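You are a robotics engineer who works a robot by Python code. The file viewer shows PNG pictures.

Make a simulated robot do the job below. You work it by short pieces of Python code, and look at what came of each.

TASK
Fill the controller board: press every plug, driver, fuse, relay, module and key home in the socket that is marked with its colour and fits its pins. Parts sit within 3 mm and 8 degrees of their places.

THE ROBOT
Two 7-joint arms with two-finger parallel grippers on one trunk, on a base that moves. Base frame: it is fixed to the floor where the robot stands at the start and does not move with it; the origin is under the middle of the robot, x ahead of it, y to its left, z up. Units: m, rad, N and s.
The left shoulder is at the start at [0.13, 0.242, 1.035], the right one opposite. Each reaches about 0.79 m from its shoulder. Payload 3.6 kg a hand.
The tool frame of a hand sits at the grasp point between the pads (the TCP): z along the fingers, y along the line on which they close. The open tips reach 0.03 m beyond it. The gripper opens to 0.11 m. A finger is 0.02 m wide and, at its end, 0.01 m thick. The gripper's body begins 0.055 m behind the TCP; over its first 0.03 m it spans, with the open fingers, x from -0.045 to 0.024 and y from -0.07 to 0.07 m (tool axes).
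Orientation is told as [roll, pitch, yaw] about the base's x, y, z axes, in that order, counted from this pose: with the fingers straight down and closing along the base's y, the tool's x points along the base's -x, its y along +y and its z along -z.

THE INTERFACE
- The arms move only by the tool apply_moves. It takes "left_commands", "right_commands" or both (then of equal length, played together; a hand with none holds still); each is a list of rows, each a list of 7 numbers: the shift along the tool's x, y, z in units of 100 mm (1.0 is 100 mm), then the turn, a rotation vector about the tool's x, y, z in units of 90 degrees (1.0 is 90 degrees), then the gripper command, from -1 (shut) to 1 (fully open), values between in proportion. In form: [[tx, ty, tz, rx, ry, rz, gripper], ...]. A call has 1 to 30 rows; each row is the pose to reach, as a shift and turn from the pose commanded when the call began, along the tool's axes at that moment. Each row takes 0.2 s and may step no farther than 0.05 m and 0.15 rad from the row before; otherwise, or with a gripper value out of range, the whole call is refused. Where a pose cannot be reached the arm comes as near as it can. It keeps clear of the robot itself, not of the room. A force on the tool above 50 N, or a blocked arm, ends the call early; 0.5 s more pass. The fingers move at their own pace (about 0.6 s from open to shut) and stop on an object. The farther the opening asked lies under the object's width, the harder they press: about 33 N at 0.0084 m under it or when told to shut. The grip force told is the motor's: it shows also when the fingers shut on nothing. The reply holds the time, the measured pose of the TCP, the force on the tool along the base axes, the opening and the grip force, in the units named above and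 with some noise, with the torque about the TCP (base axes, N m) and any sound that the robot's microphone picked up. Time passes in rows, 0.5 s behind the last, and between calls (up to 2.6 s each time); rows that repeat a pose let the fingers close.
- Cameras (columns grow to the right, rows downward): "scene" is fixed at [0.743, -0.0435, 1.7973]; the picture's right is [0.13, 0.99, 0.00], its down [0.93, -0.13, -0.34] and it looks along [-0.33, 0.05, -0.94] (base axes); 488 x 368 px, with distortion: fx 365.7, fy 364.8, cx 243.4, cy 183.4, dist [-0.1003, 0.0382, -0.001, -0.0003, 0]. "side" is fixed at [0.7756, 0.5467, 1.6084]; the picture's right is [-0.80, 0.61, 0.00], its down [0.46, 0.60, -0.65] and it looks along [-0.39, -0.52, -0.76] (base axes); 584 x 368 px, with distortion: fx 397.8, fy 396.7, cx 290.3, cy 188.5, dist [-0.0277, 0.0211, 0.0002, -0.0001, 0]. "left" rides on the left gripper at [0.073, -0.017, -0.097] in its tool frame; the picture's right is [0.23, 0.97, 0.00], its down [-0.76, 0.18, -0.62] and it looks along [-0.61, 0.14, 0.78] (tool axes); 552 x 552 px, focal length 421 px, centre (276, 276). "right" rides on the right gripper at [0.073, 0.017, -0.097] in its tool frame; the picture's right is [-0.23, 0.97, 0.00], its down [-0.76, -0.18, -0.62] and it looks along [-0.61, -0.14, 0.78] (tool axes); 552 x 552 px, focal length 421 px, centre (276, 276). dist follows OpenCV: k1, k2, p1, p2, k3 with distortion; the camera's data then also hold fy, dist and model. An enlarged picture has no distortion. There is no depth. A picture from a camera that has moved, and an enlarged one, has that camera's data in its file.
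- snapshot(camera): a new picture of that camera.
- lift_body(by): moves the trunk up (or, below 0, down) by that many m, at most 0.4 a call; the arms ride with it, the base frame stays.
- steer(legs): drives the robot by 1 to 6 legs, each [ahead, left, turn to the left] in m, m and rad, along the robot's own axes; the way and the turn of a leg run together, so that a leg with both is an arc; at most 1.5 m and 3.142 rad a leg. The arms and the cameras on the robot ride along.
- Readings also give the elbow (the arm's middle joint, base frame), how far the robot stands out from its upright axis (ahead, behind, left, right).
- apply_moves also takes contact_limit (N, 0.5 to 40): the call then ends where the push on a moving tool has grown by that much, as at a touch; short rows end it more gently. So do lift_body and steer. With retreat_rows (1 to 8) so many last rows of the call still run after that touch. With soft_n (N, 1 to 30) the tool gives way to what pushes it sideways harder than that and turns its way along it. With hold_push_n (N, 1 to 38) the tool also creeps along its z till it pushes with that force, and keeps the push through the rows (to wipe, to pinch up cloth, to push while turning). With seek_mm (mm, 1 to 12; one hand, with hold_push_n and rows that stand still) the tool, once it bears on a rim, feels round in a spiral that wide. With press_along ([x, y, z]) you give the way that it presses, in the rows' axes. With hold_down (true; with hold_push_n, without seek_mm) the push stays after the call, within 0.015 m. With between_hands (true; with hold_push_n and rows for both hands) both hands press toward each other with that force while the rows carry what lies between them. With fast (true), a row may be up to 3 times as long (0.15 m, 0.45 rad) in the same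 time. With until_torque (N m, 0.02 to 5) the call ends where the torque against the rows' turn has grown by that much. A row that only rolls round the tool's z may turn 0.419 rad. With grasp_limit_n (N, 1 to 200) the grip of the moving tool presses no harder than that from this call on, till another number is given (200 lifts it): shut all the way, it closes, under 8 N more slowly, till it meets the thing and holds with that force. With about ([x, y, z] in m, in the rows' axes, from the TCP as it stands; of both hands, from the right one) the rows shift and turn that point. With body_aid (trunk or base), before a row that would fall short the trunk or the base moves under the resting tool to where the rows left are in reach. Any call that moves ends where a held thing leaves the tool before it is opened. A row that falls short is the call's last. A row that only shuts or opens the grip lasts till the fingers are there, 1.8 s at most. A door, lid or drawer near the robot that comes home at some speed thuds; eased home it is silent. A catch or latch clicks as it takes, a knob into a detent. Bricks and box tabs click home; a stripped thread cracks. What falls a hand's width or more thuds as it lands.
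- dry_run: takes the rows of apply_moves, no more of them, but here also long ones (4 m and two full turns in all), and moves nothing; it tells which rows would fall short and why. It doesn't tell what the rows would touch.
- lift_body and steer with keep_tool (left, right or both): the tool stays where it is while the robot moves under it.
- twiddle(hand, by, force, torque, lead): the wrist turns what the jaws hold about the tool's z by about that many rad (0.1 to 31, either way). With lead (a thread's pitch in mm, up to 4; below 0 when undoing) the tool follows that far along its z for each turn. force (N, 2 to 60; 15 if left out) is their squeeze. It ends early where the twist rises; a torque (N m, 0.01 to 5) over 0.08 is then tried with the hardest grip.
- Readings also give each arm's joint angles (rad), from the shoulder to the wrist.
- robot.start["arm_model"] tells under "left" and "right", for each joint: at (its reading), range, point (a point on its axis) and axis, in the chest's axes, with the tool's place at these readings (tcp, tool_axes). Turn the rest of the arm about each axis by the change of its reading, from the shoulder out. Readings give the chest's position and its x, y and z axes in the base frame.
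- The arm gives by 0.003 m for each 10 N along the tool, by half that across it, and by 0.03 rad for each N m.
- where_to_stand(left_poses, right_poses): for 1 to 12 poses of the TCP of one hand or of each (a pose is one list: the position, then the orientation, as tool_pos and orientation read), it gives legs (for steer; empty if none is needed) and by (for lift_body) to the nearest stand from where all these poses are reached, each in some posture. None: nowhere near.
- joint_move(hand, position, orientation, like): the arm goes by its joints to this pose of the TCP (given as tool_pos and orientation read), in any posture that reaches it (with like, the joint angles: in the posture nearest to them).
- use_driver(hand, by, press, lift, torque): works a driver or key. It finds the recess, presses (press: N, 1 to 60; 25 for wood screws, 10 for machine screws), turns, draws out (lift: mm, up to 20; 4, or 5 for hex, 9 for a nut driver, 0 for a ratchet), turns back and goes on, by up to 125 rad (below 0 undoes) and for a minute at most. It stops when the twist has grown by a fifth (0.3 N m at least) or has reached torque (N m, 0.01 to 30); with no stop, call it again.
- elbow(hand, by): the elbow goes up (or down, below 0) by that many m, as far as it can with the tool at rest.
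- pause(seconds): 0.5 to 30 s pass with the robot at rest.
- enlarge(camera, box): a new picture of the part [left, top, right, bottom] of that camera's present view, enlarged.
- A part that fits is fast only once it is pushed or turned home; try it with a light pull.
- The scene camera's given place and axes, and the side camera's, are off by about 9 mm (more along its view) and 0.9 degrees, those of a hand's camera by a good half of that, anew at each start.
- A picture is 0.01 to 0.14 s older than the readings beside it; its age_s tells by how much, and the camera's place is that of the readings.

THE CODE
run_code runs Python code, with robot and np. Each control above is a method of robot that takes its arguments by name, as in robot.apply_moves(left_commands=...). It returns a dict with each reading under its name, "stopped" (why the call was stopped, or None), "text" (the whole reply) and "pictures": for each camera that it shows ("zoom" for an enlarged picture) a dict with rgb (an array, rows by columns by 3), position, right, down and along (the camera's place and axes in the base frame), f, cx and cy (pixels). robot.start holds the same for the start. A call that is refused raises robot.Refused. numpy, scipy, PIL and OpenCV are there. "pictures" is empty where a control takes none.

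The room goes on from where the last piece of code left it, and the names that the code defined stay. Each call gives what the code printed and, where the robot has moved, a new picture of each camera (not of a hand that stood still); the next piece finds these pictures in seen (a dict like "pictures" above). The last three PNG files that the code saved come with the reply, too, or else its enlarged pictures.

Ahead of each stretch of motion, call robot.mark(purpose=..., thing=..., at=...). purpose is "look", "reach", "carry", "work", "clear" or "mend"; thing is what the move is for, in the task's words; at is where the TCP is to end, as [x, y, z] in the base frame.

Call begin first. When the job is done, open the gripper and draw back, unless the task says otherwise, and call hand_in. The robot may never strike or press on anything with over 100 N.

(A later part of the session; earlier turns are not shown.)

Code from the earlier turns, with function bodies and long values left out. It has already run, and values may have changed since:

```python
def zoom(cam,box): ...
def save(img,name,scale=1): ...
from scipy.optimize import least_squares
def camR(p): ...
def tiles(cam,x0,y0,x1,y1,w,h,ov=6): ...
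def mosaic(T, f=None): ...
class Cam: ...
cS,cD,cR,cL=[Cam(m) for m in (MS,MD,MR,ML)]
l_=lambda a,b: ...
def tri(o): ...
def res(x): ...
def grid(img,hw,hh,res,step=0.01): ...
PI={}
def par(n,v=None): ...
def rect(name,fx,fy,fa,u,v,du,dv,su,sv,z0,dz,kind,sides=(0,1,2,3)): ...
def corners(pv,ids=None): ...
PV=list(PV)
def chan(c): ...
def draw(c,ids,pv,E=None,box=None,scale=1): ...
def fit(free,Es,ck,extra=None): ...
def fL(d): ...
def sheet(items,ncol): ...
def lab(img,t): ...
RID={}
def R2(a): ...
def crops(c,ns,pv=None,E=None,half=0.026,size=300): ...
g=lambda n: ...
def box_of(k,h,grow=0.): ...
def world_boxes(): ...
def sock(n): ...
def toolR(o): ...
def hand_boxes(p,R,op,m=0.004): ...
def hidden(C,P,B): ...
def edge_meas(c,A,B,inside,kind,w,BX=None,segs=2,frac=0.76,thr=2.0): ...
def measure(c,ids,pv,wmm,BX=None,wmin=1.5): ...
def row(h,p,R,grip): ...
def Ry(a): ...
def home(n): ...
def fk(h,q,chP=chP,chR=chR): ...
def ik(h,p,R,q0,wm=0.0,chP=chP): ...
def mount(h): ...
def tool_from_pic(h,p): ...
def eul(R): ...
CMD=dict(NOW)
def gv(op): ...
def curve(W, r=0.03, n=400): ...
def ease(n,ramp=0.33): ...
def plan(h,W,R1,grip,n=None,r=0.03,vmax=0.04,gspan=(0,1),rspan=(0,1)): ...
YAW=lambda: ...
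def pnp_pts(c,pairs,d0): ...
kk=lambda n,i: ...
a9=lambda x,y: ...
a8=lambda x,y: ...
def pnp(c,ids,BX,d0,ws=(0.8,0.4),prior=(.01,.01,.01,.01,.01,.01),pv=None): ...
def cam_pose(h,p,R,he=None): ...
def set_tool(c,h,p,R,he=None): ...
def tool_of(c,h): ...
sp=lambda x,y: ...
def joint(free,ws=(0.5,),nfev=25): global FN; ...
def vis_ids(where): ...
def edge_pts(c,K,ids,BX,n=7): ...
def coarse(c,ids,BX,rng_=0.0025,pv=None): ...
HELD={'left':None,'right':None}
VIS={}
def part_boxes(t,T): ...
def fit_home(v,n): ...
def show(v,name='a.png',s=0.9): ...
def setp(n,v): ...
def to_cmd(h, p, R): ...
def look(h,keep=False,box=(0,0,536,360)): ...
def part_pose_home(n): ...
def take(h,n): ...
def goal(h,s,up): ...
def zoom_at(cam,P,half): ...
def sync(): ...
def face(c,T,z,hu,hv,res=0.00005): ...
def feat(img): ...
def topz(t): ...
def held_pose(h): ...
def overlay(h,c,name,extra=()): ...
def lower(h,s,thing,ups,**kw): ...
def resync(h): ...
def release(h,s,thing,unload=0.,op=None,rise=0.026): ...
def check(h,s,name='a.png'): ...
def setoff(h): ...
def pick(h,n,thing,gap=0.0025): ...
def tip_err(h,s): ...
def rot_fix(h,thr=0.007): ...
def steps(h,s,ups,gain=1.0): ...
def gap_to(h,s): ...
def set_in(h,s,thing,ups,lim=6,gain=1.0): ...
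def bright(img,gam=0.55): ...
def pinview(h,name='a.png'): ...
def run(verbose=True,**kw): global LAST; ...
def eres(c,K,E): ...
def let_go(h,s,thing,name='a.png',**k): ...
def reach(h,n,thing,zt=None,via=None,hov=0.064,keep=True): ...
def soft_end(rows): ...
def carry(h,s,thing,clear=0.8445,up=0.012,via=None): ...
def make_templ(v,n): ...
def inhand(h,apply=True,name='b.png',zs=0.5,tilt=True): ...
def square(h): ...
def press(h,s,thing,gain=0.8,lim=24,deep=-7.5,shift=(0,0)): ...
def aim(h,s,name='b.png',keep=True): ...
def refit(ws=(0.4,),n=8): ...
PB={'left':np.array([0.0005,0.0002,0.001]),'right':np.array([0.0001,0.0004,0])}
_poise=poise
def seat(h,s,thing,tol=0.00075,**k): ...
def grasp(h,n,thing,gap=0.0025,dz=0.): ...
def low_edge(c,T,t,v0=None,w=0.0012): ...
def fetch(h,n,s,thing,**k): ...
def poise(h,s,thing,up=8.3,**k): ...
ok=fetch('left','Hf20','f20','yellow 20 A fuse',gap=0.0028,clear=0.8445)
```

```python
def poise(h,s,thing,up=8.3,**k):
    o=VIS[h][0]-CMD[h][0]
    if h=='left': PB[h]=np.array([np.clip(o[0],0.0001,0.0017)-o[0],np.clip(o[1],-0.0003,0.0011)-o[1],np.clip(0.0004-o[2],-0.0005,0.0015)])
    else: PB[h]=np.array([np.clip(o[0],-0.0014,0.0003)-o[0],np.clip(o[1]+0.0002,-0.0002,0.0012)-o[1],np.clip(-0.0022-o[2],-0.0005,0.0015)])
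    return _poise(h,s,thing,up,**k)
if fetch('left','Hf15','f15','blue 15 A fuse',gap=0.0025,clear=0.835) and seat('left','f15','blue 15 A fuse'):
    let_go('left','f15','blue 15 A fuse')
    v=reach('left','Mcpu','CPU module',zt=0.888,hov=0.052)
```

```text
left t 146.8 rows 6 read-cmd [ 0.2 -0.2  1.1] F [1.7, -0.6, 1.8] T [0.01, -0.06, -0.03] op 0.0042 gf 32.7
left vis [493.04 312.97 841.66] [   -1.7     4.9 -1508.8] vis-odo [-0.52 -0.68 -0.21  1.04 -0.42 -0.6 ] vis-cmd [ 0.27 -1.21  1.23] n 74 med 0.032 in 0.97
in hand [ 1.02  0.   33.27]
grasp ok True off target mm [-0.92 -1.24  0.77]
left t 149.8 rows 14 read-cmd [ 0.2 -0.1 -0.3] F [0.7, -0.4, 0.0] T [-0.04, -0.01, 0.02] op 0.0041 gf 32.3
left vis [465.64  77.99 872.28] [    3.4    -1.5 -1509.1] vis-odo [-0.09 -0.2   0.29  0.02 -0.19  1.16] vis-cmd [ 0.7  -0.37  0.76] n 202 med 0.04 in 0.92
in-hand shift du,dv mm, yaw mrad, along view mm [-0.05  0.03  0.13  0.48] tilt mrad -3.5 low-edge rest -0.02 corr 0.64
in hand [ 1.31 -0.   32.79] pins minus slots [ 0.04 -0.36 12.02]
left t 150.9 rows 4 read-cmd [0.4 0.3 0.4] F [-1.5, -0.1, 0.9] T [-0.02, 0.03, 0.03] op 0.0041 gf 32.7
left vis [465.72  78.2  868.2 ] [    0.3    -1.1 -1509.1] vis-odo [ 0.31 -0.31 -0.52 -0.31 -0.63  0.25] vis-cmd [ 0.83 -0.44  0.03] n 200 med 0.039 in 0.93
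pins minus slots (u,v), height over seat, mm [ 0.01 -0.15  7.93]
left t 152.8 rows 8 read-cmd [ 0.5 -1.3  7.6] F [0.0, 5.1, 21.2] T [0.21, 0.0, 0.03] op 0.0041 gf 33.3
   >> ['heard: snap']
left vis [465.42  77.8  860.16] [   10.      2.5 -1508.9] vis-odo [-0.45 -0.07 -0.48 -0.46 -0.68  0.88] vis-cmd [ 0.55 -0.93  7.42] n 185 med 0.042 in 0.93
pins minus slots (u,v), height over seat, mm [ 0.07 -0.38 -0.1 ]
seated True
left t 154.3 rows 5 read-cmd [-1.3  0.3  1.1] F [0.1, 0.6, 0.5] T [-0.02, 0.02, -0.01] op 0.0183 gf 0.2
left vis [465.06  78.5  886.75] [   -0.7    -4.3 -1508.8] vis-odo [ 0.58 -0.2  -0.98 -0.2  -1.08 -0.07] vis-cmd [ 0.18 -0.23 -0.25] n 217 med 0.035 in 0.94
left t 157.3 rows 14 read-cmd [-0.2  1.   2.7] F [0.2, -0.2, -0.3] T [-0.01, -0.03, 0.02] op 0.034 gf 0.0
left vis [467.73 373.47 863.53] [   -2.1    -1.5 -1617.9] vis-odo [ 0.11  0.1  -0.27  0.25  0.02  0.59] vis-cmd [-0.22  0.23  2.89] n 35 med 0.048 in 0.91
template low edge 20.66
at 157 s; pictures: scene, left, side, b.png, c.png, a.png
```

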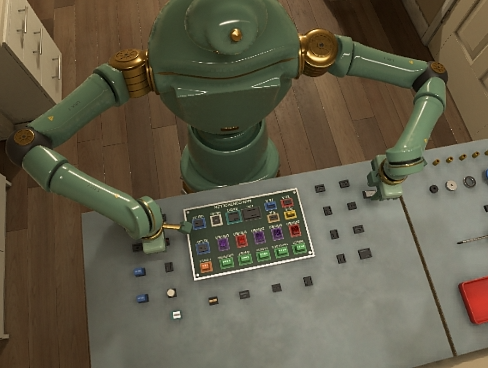

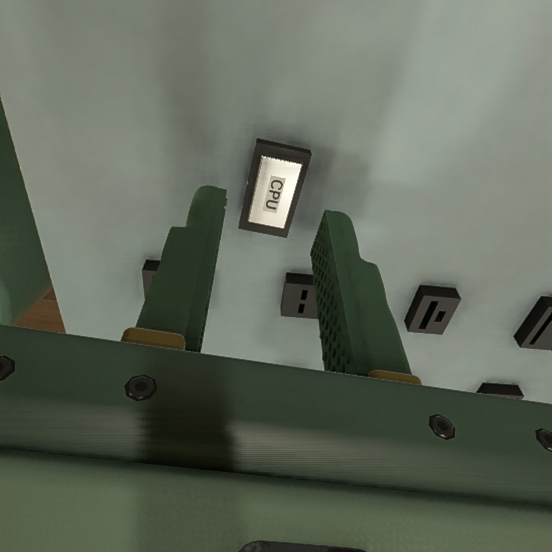

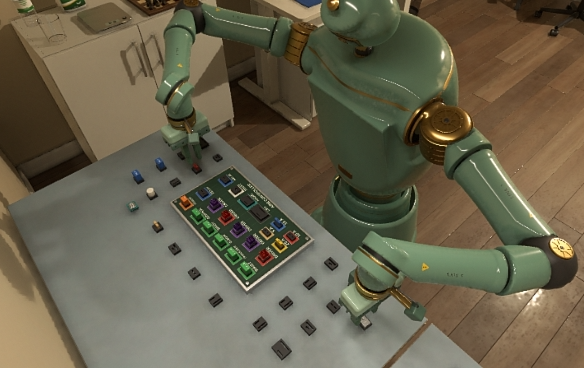

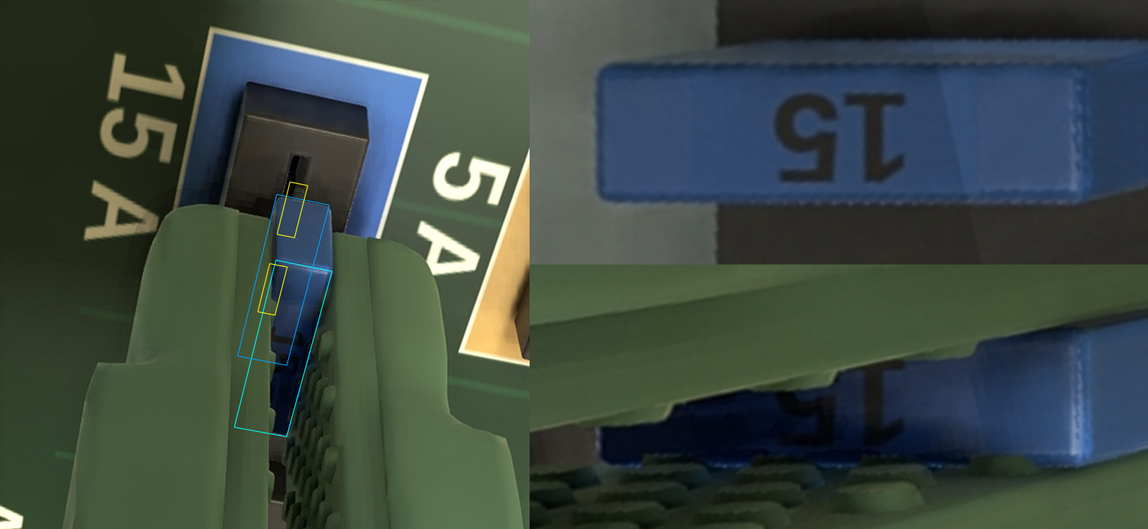

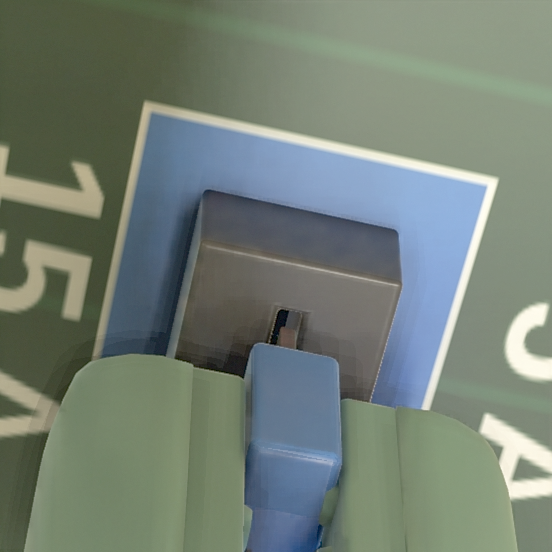

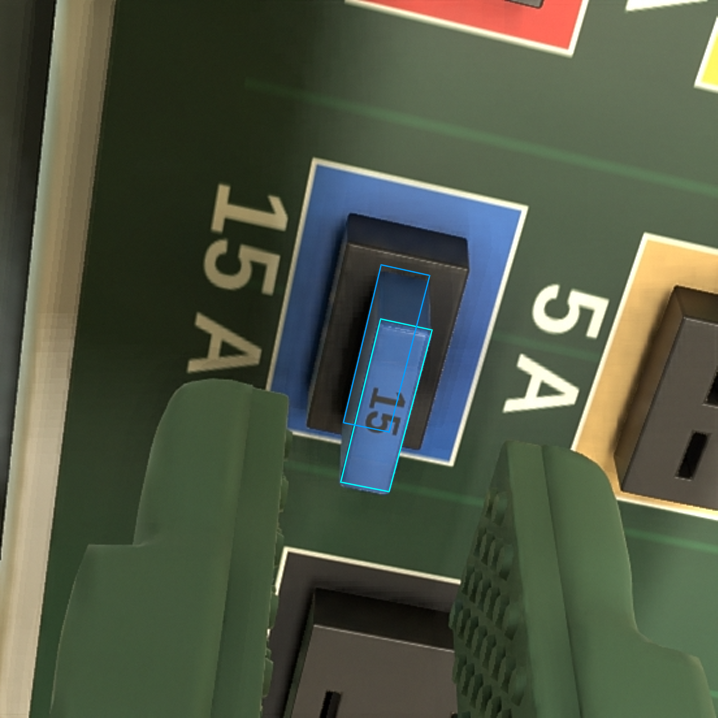

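```python
_run=run
def run(**kw):
    if 'contact_limit' not in kw:
        d=robot.dry_run(**{h+'_commands':[[float(x) for x in q] for q in kw[h]] for h in('left','right') if h in kw})['text']
        assert d.startswith('every row'),d
    return _run(**kw)
v=look('right');make_templ(v,'Hf10')
if fetch('right','Hf10','f10','red 10 A fuse',gap=0.0028,clear=0.8445) and seat('right','f10','red 10 A fuse'):
    let_go('right','f10','red 10 A fuse')
    v=reach('right','Hf5','tan 5 A fuse',zt=0.895)
```

```text
right vis [ 524.61 -225.72  872.22] [   -4.3    -4.  -1514.3] vis-odo [0.09 1.05 0.68 0.05 0.31 1.24] vis-cmd [-1.08  1.06 -3.08] n 84 med 0.028 in 0.93
template low edge 9.25
right t 159.1 rows 6 read-cmd [-1.7 -0.1 -3.3] F [-0.2, -0.2, 0.6] T [-0.01, 0.01, 0.01] op 0.0042 gf 32.9
right vis [ 526.01 -225.43  841.09] [   -3.4     4.7 -1513.7] vis-odo [ 0.17  0.91  0.04 -0.21 -0.   -0.02] vis-cmd [-0.73  0.34 -3.09] n 59 med 0.019 in 0.98
in hand [ 0.27  0.   32.71]
grasp ok True off target mm [ 0.52 -0.39 -0.09]
right t 163.5 rows 20 read-cmd [-1.8  0.2 -1.6] F [-0.3, 0.4, -0.3] T [-0.03, -0.01, -0.01] op 0.0042 gf 32.8
right vis [462.39 125.64 873.34] [    2.2    -2.8 -1513.4] vis-odo [ 0.47 -0.01 -0.29 -0.78  0.1   0.41] vis-cmd [-1.2  -0.36 -1.94] n 87 med 0.035 in 0.94
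in-hand shift du,dv mm, yaw mrad, along view mm [-0.08 -0.16 -1.92  0.12] tilt mrad 5.8 low-edge rest 0.0 corr 0.26
in hand [ 0.26 -0.   32.59] pins minus slots [-0.48 -1.64 13.27]
right t 164.6 rows 4 read-cmd [-1.6  0.4 -2.4] F [0.5, 0.1, 0.8] T [0.02, -0.02, 0.03] op 0.0042 gf 33.1
right vis [462.62 127.73 868.49] [    1.8    -1.3 -1514.3] vis-odo [ 0.24 -0.25 -0.24 -0.13  0.48  0.95] vis-cmd [-1.32  0.34 -2.07] n 79 med 0.036 in 0.87
pins minus slots (u,v), height over seat, mm [-0.14  0.48  8.43]
right t 166.7 rows 8 read-cmd [-2.9  1.   6.5] F [-3.1, -1.6, 19.1] T [-0.01, 0.1, 0.01] op 0.0042 gf 32.6
   >> ['heard: snap']
right vis [462.88 127.36 859.3 ] [    0.5     0.4 -1515.3] vis-odo [ 0.87 -0.13 -0.66 -0.53  0.25  0.85] vis-cmd [-1.18  0.3   4.66] n 63 med 0.039 in 0.94
pins minus slots (u,v), height over seat, mm [ 0.05  0.16 -0.76]
seated True
right t 168.4 rows 5 read-cmd [-0.3  2.  -1.7] F [0.0, -0.7, 0.1] T [0.03, 0.01, 0.01] op 0.0181 gf 0.1
right vis [462.82 129.37 885.84] [    1.      0.4 -1514.8] vis-odo [-0.11  0.27 -0.21 -0.64  0.52  1.05] vis-cmd [-1.24  2.32 -2.25] n 100 med 0.025 in 0.95
right t 171.8 rows 16 read-cmd [-0.5  1.3 -2.1] F [-0.8, -0.3, 0.4] T [0.03, 0.02, -0.03] op 0.0181 gf 0.0
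right vis [ 699.87 -111.47  872.42] [   -0.2    -0.8 -1514.6] vis-odo [-0.09  0.08 -0.14 -0.12  0.34 -0.07] vis-cmd [-0.43  0.59 -2.21] n 56 med 0.029 in 0.95
template low edge 9.23
at 172 s; pictures: scene, right, side, b.png, c.png, a.png
```

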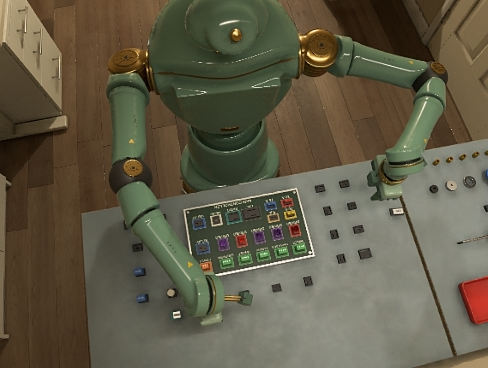

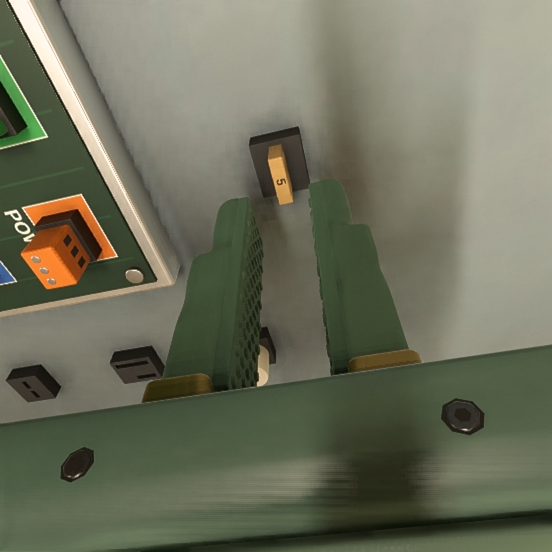

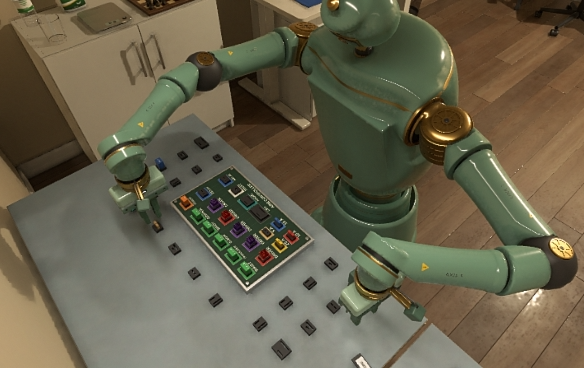

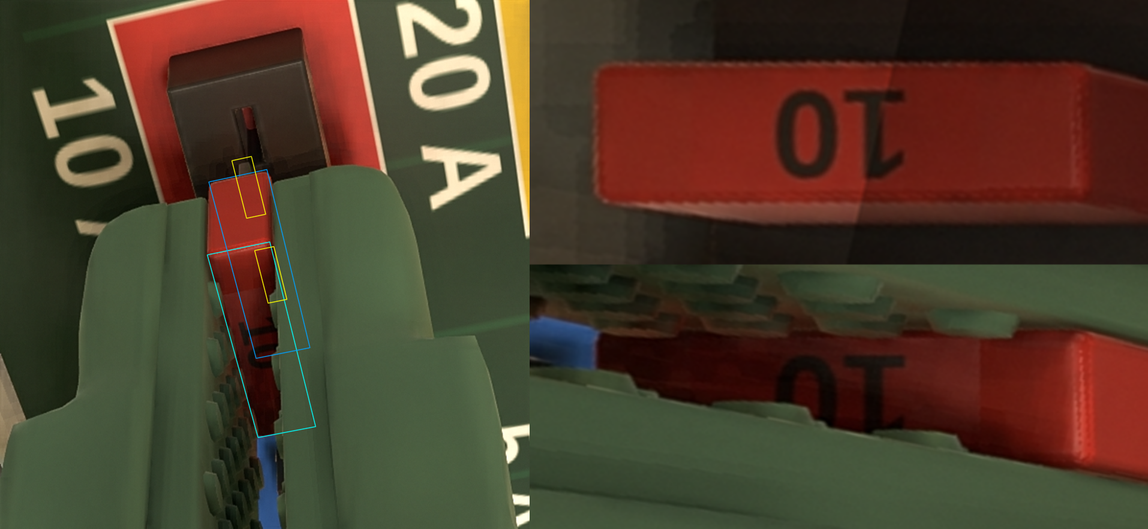

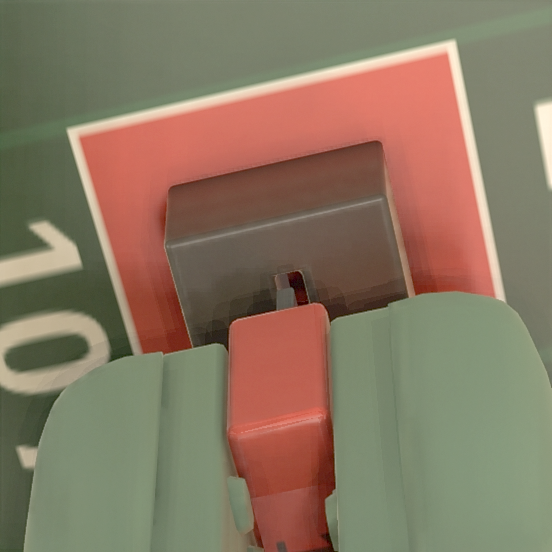

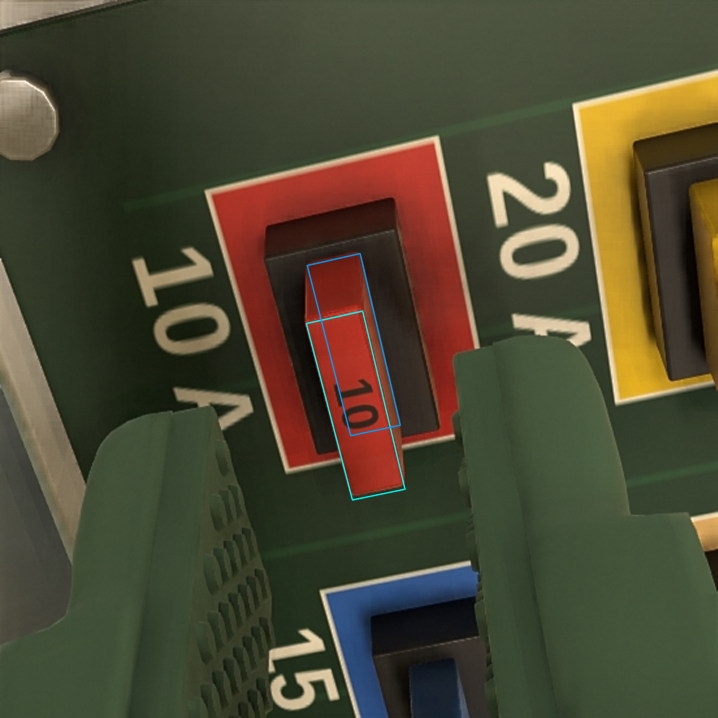

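```python
print({k:LAST[k] for k in LAST if k.startswith('left')})
r=robot.snapshot(camera='left');save(r['pictures']['left']['rgb'],'c.png')
A=zoom('scene',[340,165,440,240]);save(A['rgb'],'a.png',2)
B=zoom('side',[310,300,418,368]);save(B['rgb'],'b.png',1.7)
```

```text
{'left_tool_pos': [0.4673, 0.3733, 0.8632], 'left_orientation': [-0.002, 0.0, -1.628], 'left_contact_force': [-0.2, 0.6, -0.1], 'left_ft_torque': [0.01, -0.03, 0.04], 'left_opening': 0.034, 'left_grip_force': 0.1, 'left_joint angles': [1.564, 1.319, -1.147, 2.047, 2.281, -2.115, -0.19], 'left_elbow': [0.2317, 0.5375, 1.0147]}
at 172 s; pictures: c.png, a.png, b.png
```

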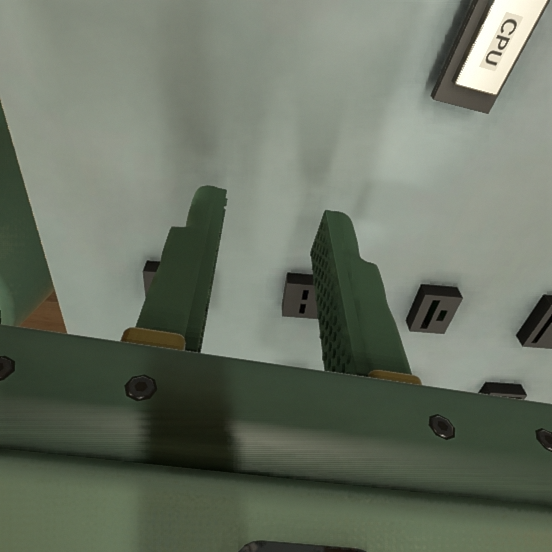

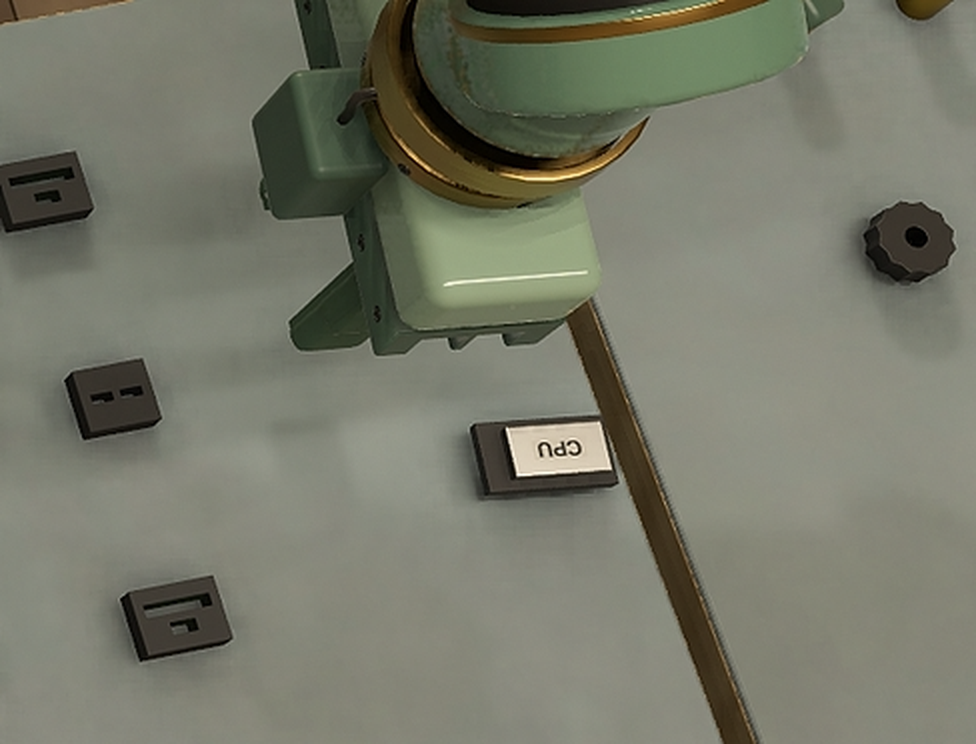

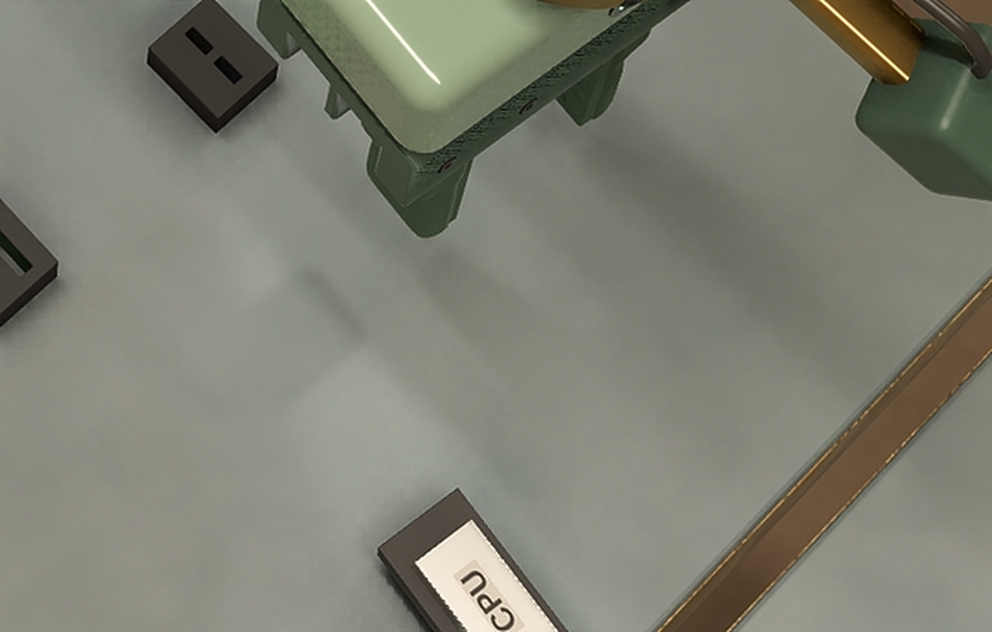

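```python
def locate(n,guess,cams_=('scene',)):
    ids=RID[n];fi=[PI[n+k] for k in('.x','.y','.a')];pv=np.array(PV);pv[fi[:2]]=guess[:2]
    cs=[zoom_at(cm,np.r_[guess[:2],0.812],40) for cm in cams_];d=coarse(cs[0],ids,[(np.zeros(3),np.eye(3),np.ones(3)*1e-6)],0.003,pv);pv[fi[:2]]-=d[:2]-d[2]*0;x=pv[fi].copy()
    for w in (1.2,0.7,0.5):
        Es=[measure(c,ids,pv,w) for c in cs]
        def f(x): pv[fi]=x;K=corners(pv);return np.concatenate([eres(c,K,E)/0.3 for c,E in zip(cs,Es)])
        x=least_squares(f,x,loss='cauchy',x_scale=1e-3).x;f(x)
    return x,draw(cs[0],ids,pv,Es[0],None,1.5)
cA=Cam(A);cA.R,cA.C=cS.R.copy(),cS.C.copy();p=cA.onz((559/2,448/2),g('hz')+g('cpu.ch'));p[1]-=0.0023;print(p)
x,img=locate('Mcpu',p);print(x,home('Mcpu'),g('Mcpu.a'));save(img,'a.png');CPU1=x
xr,img=locate('Mradio',home('Mradio'));print(xr,home('Mradio'),g('Mradio.a'))
# the CPU's old place stays with the old views; drop the modules from later refits
for k,val in zip(('.x','.y','.a'),x): setp('Mcpu'+k,val)
v=look('right');make_templ(v,'Hf5')
if fetch('right','Hf5','f5','tan 5 A fuse',gap=0.0028,clear=0.8445) and seat('right','f5','tan 5 A fuse'):
    let_go('right','f5','tan 5 A fuse',name='d.png')
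    v=reach('right','Hrel_a','relay',zt=0.895)
```

```text
[0.5308 0.439  0.8151]
[ 0.5305  0.4372 -0.0644] [0.4681 0.373  0.8084] -0.0476363163999522
[ 0.7224 -0.2084  0.0154] [ 0.7224 -0.2084  0.8084] 0.019978049857799916
right vis [ 699.87 -111.47  872.42] [   -0.2    -0.8 -1514.6] vis-odo [-0.09  0.08 -0.14 -0.12  0.34 -0.07] vis-cmd [-0.43  0.59 -2.21] n 56 med 0.028 in 0.95
template low edge 9.23
right t 173.7 rows 6 read-cmd [-0.4  0.8 -2.9] F [0.4, 0.1, -0.9] T [0.04, 0.02, 0.01] op 0.004 gf 32.6
right vis [ 699.57 -110.12  840.6 ] [   -3.7    -0.3 -1508.3] vis-odo [-0.09 -0.01  0.16  0.04  0.07  0.07] vis-cmd [-0.34  0.07 -2.82] n 24 med 0.006 in 1.0
in hand [ 0.42  0.   32.22]
grasp ok True off target mm [ 0.52 -0.38 -0.59]
right t 177.1 rows 16 read-cmd [ 0.8 -0.2 -2.2] F [-0.1, -0.4, -0.2] T [-0.02, -0.02, 0.01] op 0.004 gf 33.5
right vis [503.1   80.42 871.58] [   -0.7    -0.7 -1506.5] vis-odo [-0.47  0.65 -0.29 -0.08 -0.39  0.81] vis-cmd [ 0.45  0.55 -2.93] n 162 med 0.049 in 0.92
in-hand shift du,dv mm, yaw mrad, along view mm [-0.1  -0.04 -1.44 -0.02] tilt mrad 4.7 low-edge rest 0.02 corr 0.46
in hand [ 0.43 -0.   32.23] pins minus slots [ 1.42 -0.92 11.87]
right t 178.2 rows 4 read-cmd [-1.  -1.2 -3.8] F [0.4, -0.4, 0.4] T [0.01, -0.01, 0.02] op 0.004 gf 33.2
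right vis [501.16  80.25 867.33] [   -0.7    -1.  -1506.1] vis-odo [ 0.51  0.85  0.09 -0.26 -0.41  0.69] vis-cmd [-0.25 -0.21 -2.89] n 154 med 0.052 in 0.92
pins minus slots (u,v), height over seat, mm [-0.53 -0.98  7.61]
right t 178.9 rows 3 read-cmd [-0.9 -0.1 -3.6] F [-0.2, 0.4, 0.3] T [0.03, 0.0, 0.02] op 0.004 gf 33.1
right vis [501.67  81.45 866.84] [   -2.2    -1.1 -1506.7] vis-odo [ 0.13  0.15 -0.02 -0.28 -0.4   0.86] vis-cmd [-0.2  -0.03 -3.37] n 155 med 0.054 in 0.92
pins minus slots (u,v), height over seat, mm [-0.    0.17  7.13]
right t 180.7 rows 7 read-cmd [-0.8  0.7  4.3] F [1.8, -1.8, 15.9] T [-0.07, -0.08, -0.03] op 0.004 gf 33.0
   >> ['heard: snap']
right vis [501.38  81.33 858.98] [    6.1     0.3 -1508. ] vis-odo [-0.22 -0.   -0.71  0.08  0.31  1.34] vis-cmd [-0.5  -0.03  3.4 ] n 137 med 0.053 in 0.84
pins minus slots (u,v), height over seat, mm [ 0.02  0.13 -0.73]
seated True
right t 182.4 rows 5 read-cmd [-1.5  0.7 -3.4] F [-0.2, 0.2, -0.2] T [0.01, -0.02, -0.01] op 0.0182 gf 0.0
right vis [500.53  81.7  885.75] [   -2.5     1.9 -1509.2] vis-odo [ 0.16  0.43  0.78  0.19 -0.44  0.65] vis-cmd [-1.35  0.34 -2.04] n 189 med 0.04 in 0.91
right t 186.3 rows 18 read-cmd [-1.2  1.9 -4. ] F [-0.2, 0.6, -0.2] T [0.01, -0.04, -0.01] op 0.028 gf 0.1
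right vis [ 600.56 -296.54  876.92] [    5.      0.5 -1512.5] vis-odo [-0.21  0.26  0.36  0.01  0.68  1.4 ] vis-cmd [-0.6   1.19 -3.51] n 94 med 0.028 in 0.85
template low edge 10.63
at 186 s; pictures: scene, right, side, b.png, c.png, d.png
```

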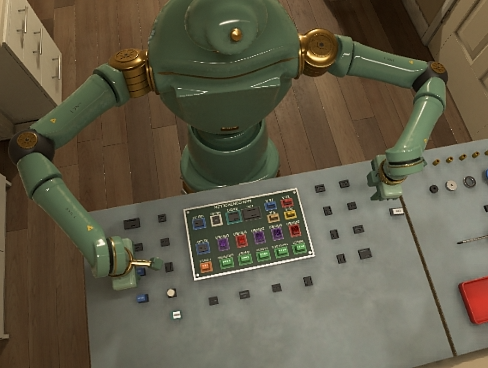

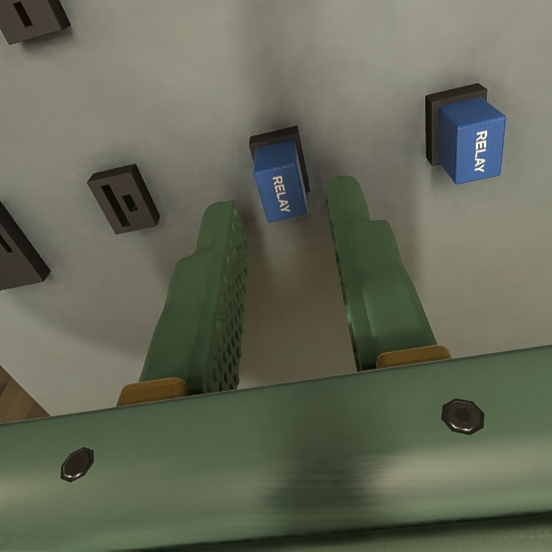

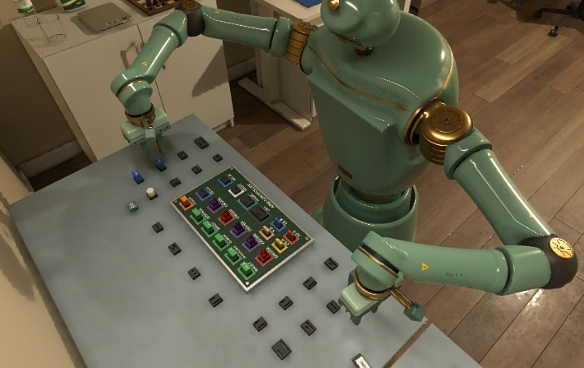

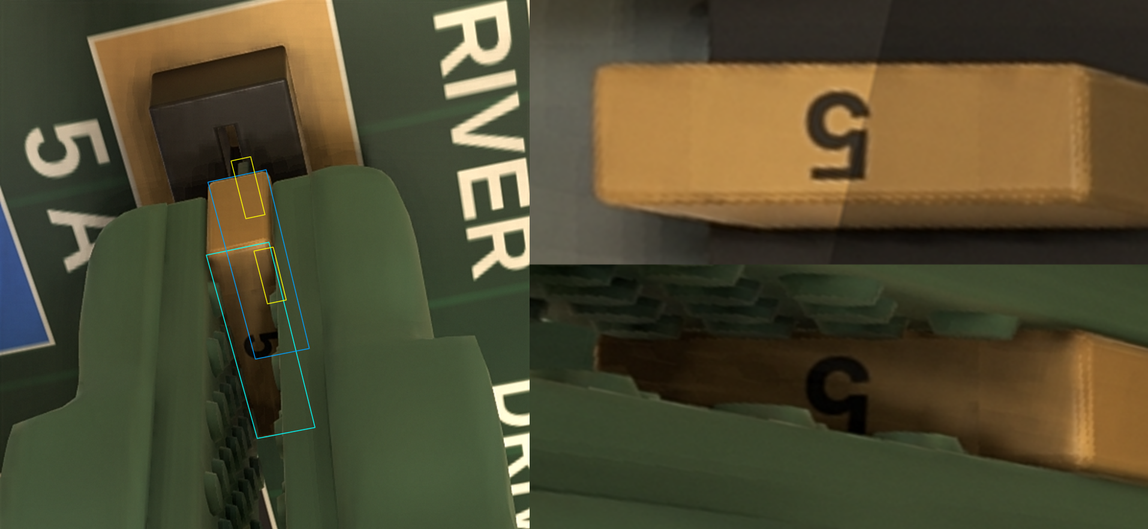

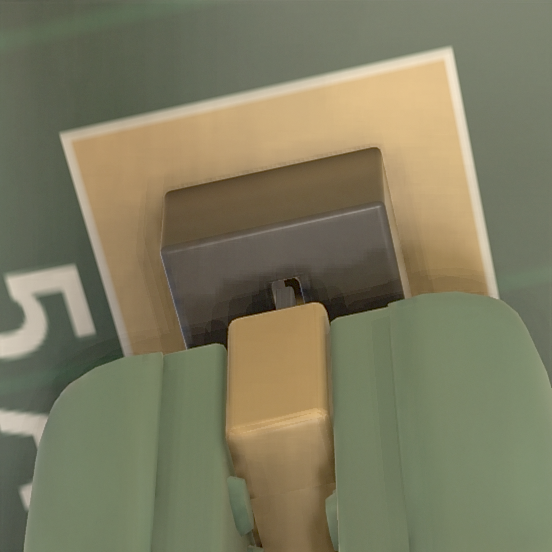

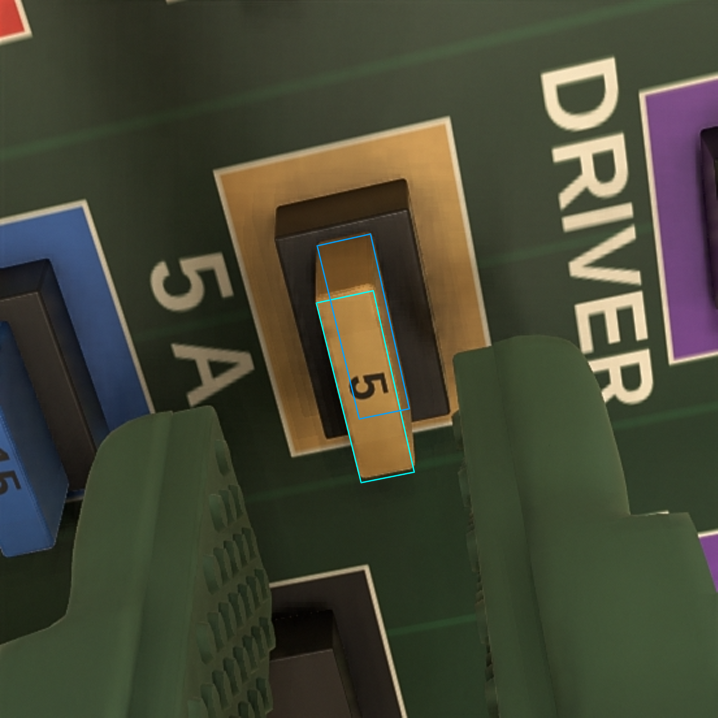

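```python
ok=fetch('right','Hrel_a','relay1','relay',gap=0.004,clear=0.829);print(ok)
if HELD['right'] and LAST['right_tool_pos'][2]>0.86:
    pinview('right','c.png');cz=zoom_at('scene',home('Hrel_a'),16);save(bright(cz.rgb,0.6),'a.png',1)
```

```text
right t 188.1 rows 6 read-cmd [-2.7  1.6 -4.2] F [0.3, 0.3, -0.4] T [0.02, 0.0, 0.02] op 0.0149 gf 33.4
right vis [ 598.86 -297.68  840.85] [    3.2     0.7 -1514.7] vis-odo [-0.29 -1.01  0.   -0.15  0.43  0.53] vis-cmd [-1.92  0.53 -4.31] n 54 med 0.019 in 0.94
in hand [ 0.21  0.   32.47]
grasp ok True off target mm [-0.96 -0.29 -1.53]
right t 191.0 rows 13 read-cmd [ 0.6  1.2 -4. ] F [0.3, 0.4, -0.7] T [-0.01, 0.0, -0.01] op 0.0149 gf 33.7
right vis [ 490.08 -125.24  872.71] [   -2.2    -2.3 -1515.4] vis-odo [-1.21  0.19  0.2  -1.02 -0.01  0.45] vis-cmd [-0.68  0.92 -3.54] n 115 med 0.034 in 0.99
in-hand shift du,dv mm, yaw mrad, along view mm [ 0.02 -0.03  0.06  0.25] tilt mrad 1.5 low-edge rest 0.0 corr 0.86
in hand [ 0.38  0.   32.22] pins minus slots [ 0.4   0.4  13.02]
True
at 191 s; pictures: scene, right, side, b.png, c.png, a.png
```

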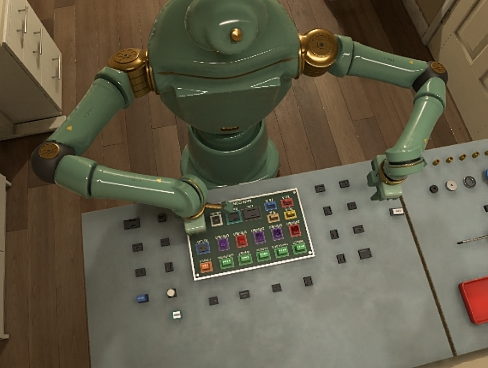

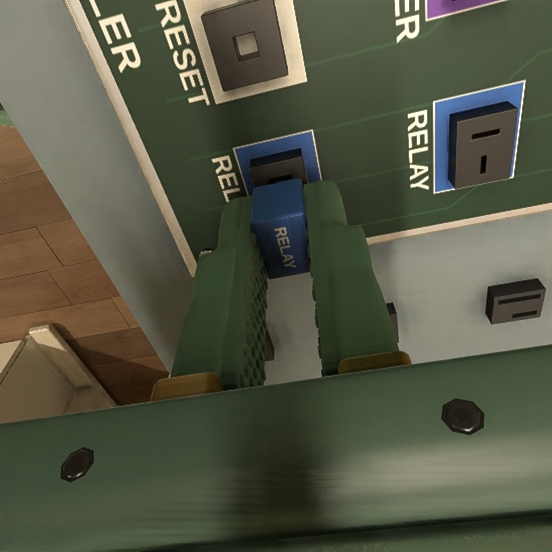

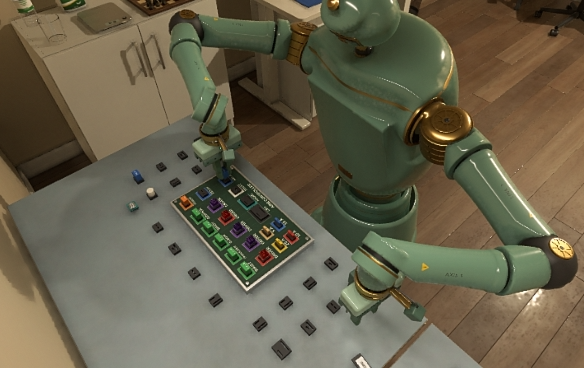

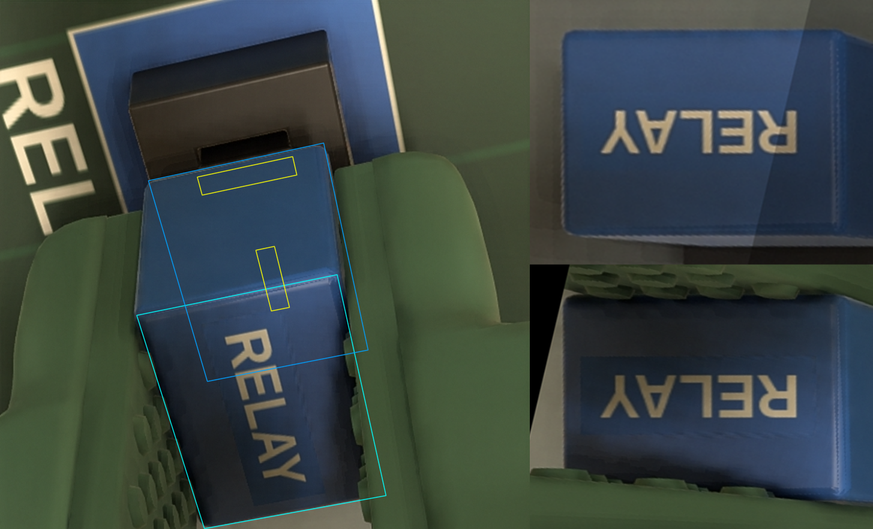

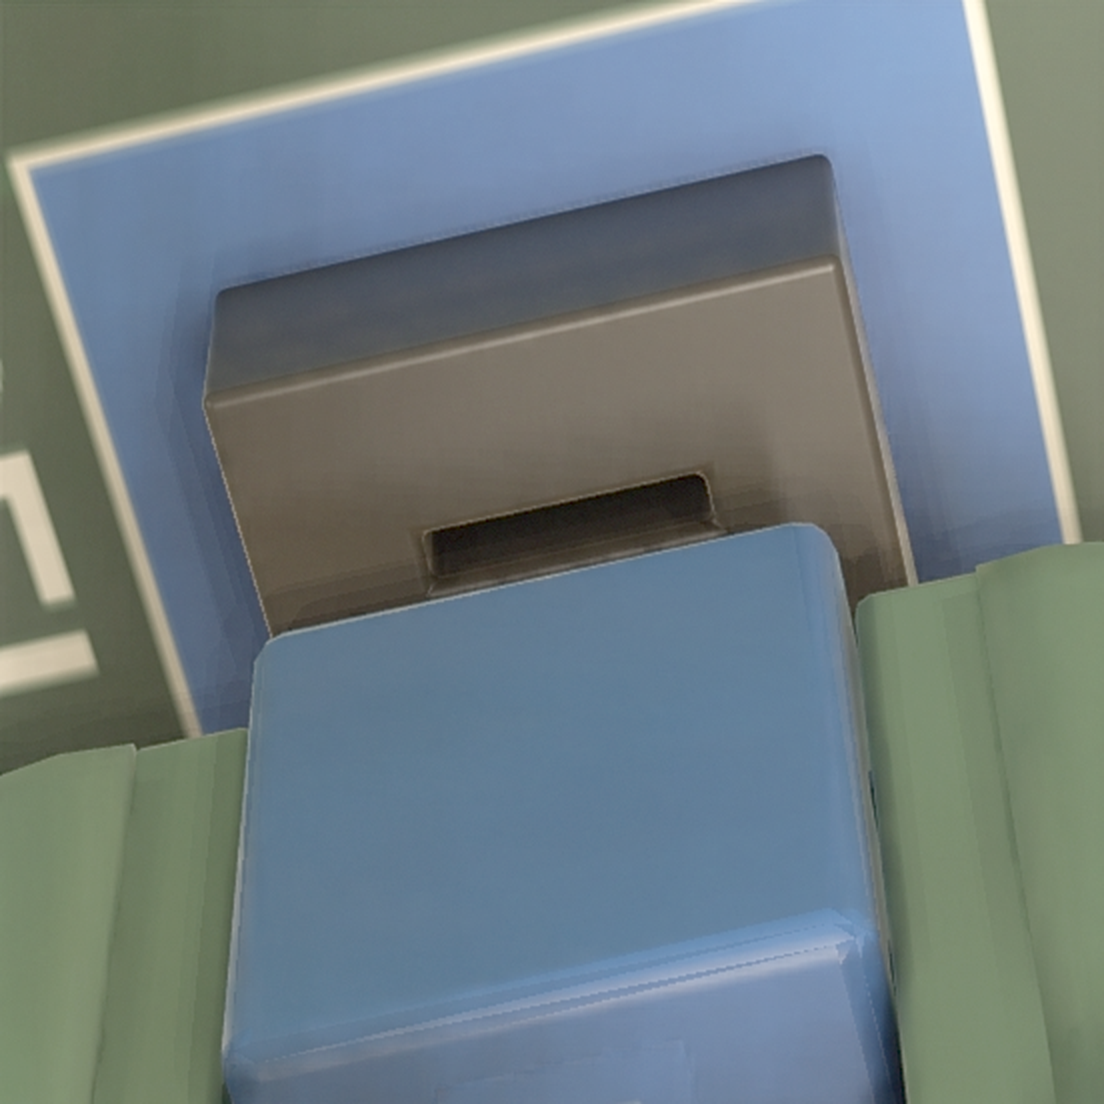

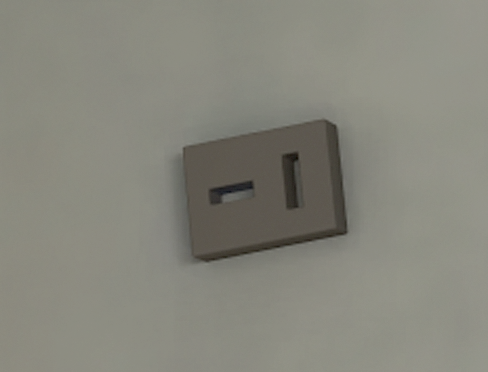

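```python
def poise(h,s,thing,up=8.3,**k):
    o=VIS[h][0]-CMD[h][0]
    if h=='left': PB[h]=np.array([np.clip(o[0],0.0001,0.0017)-o[0],np.clip(o[1],-0.0003,0.0011)-o[1],np.clip(0.0004-o[2],-0.0005,0.0015)])
    else: PB[h]=np.array([np.clip(o[0],-0.0014,0.0)-o[0],np.clip(o[1],-0.0001,0.0008)-o[1],np.clip(-0.003-o[2],-0.0005,0.001)])
    return _poise(h,s,thing,up,**k)
if seat('right','relay1','relay'):
    let_go('right','relay1','relay',rise=0.030)
    v=reach('right','Hrel_b','relay',zt=0.895)
```

```text
right t 192.2 rows 4 read-cmd [-0.4  1.  -3.3] F [0.3, -0.6, -0.5] T [0.0, -0.04, 0.03] op 0.0149 gf 32.8
right vis [ 489.81 -125.75  867.43] [   -2.     -3.  -1515.4] vis-odo [ 0.08 -0.   -0.13 -0.86 -0.09 -0.09] vis-cmd [-0.6   0.69 -3.56] n 112 med 0.034 in 0.99
pins minus slots (u,v), height over seat, mm [ 0.11 -0.12  7.74]
right t 194.0 rows 8 read-cmd [-0.7  1.4  3.8] F [-2.0, -3.6, 16.9] T [-0.08, 0.04, 0.02] op 0.0149 gf 32.5
   >> ['heard: snap']
right vis [ 489.67 -125.79  859.38] [    1.8    -2.  -1515.2] vis-odo [ 0.08 -0.45 -0.03 -0.43  0.03  0.41] vis-cmd [-0.65  0.57  3.62] n 111 med 0.036 in 0.95
pins minus slots (u,v), height over seat, mm [ 0.12 -0.11 -0.32]
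seated True
right t 195.6 rows 5 read-cmd [-2.5  0.4 -3.2] F [0.1, 0.1, -0.3] T [-0.01, 0.03, 0.0] op 0.028 gf 0.2
right vis [ 489.06 -125.86  889.22] [    0.9    -0.9 -1514.7] vis-odo [ 0.34  0.04 -0.17 -1.36 -0.41  0.54] vis-cmd [-1.26  0.5  -3.13] n 121 med 0.036 in 0.89
right t 198.4 rows 12 read-cmd [-0.4  1.9 -3.8] F [0.5, 0.4, -0.7] T [0.01, -0.01, 0.0] op 0.028 gf 0.0
right vis [ 669.3  -293.21  878.18] [   -1.4    -1.3 -1514.9] vis-odo [-0.66 -0.64  0.34 -0.22  0.47 -0.13] vis-cmd [-1.61  0.63 -3.33] n 62 med 0.03 in 0.84
template low edge 10.65
at 198 s; pictures: scene, right, side, c.png, a.png
```

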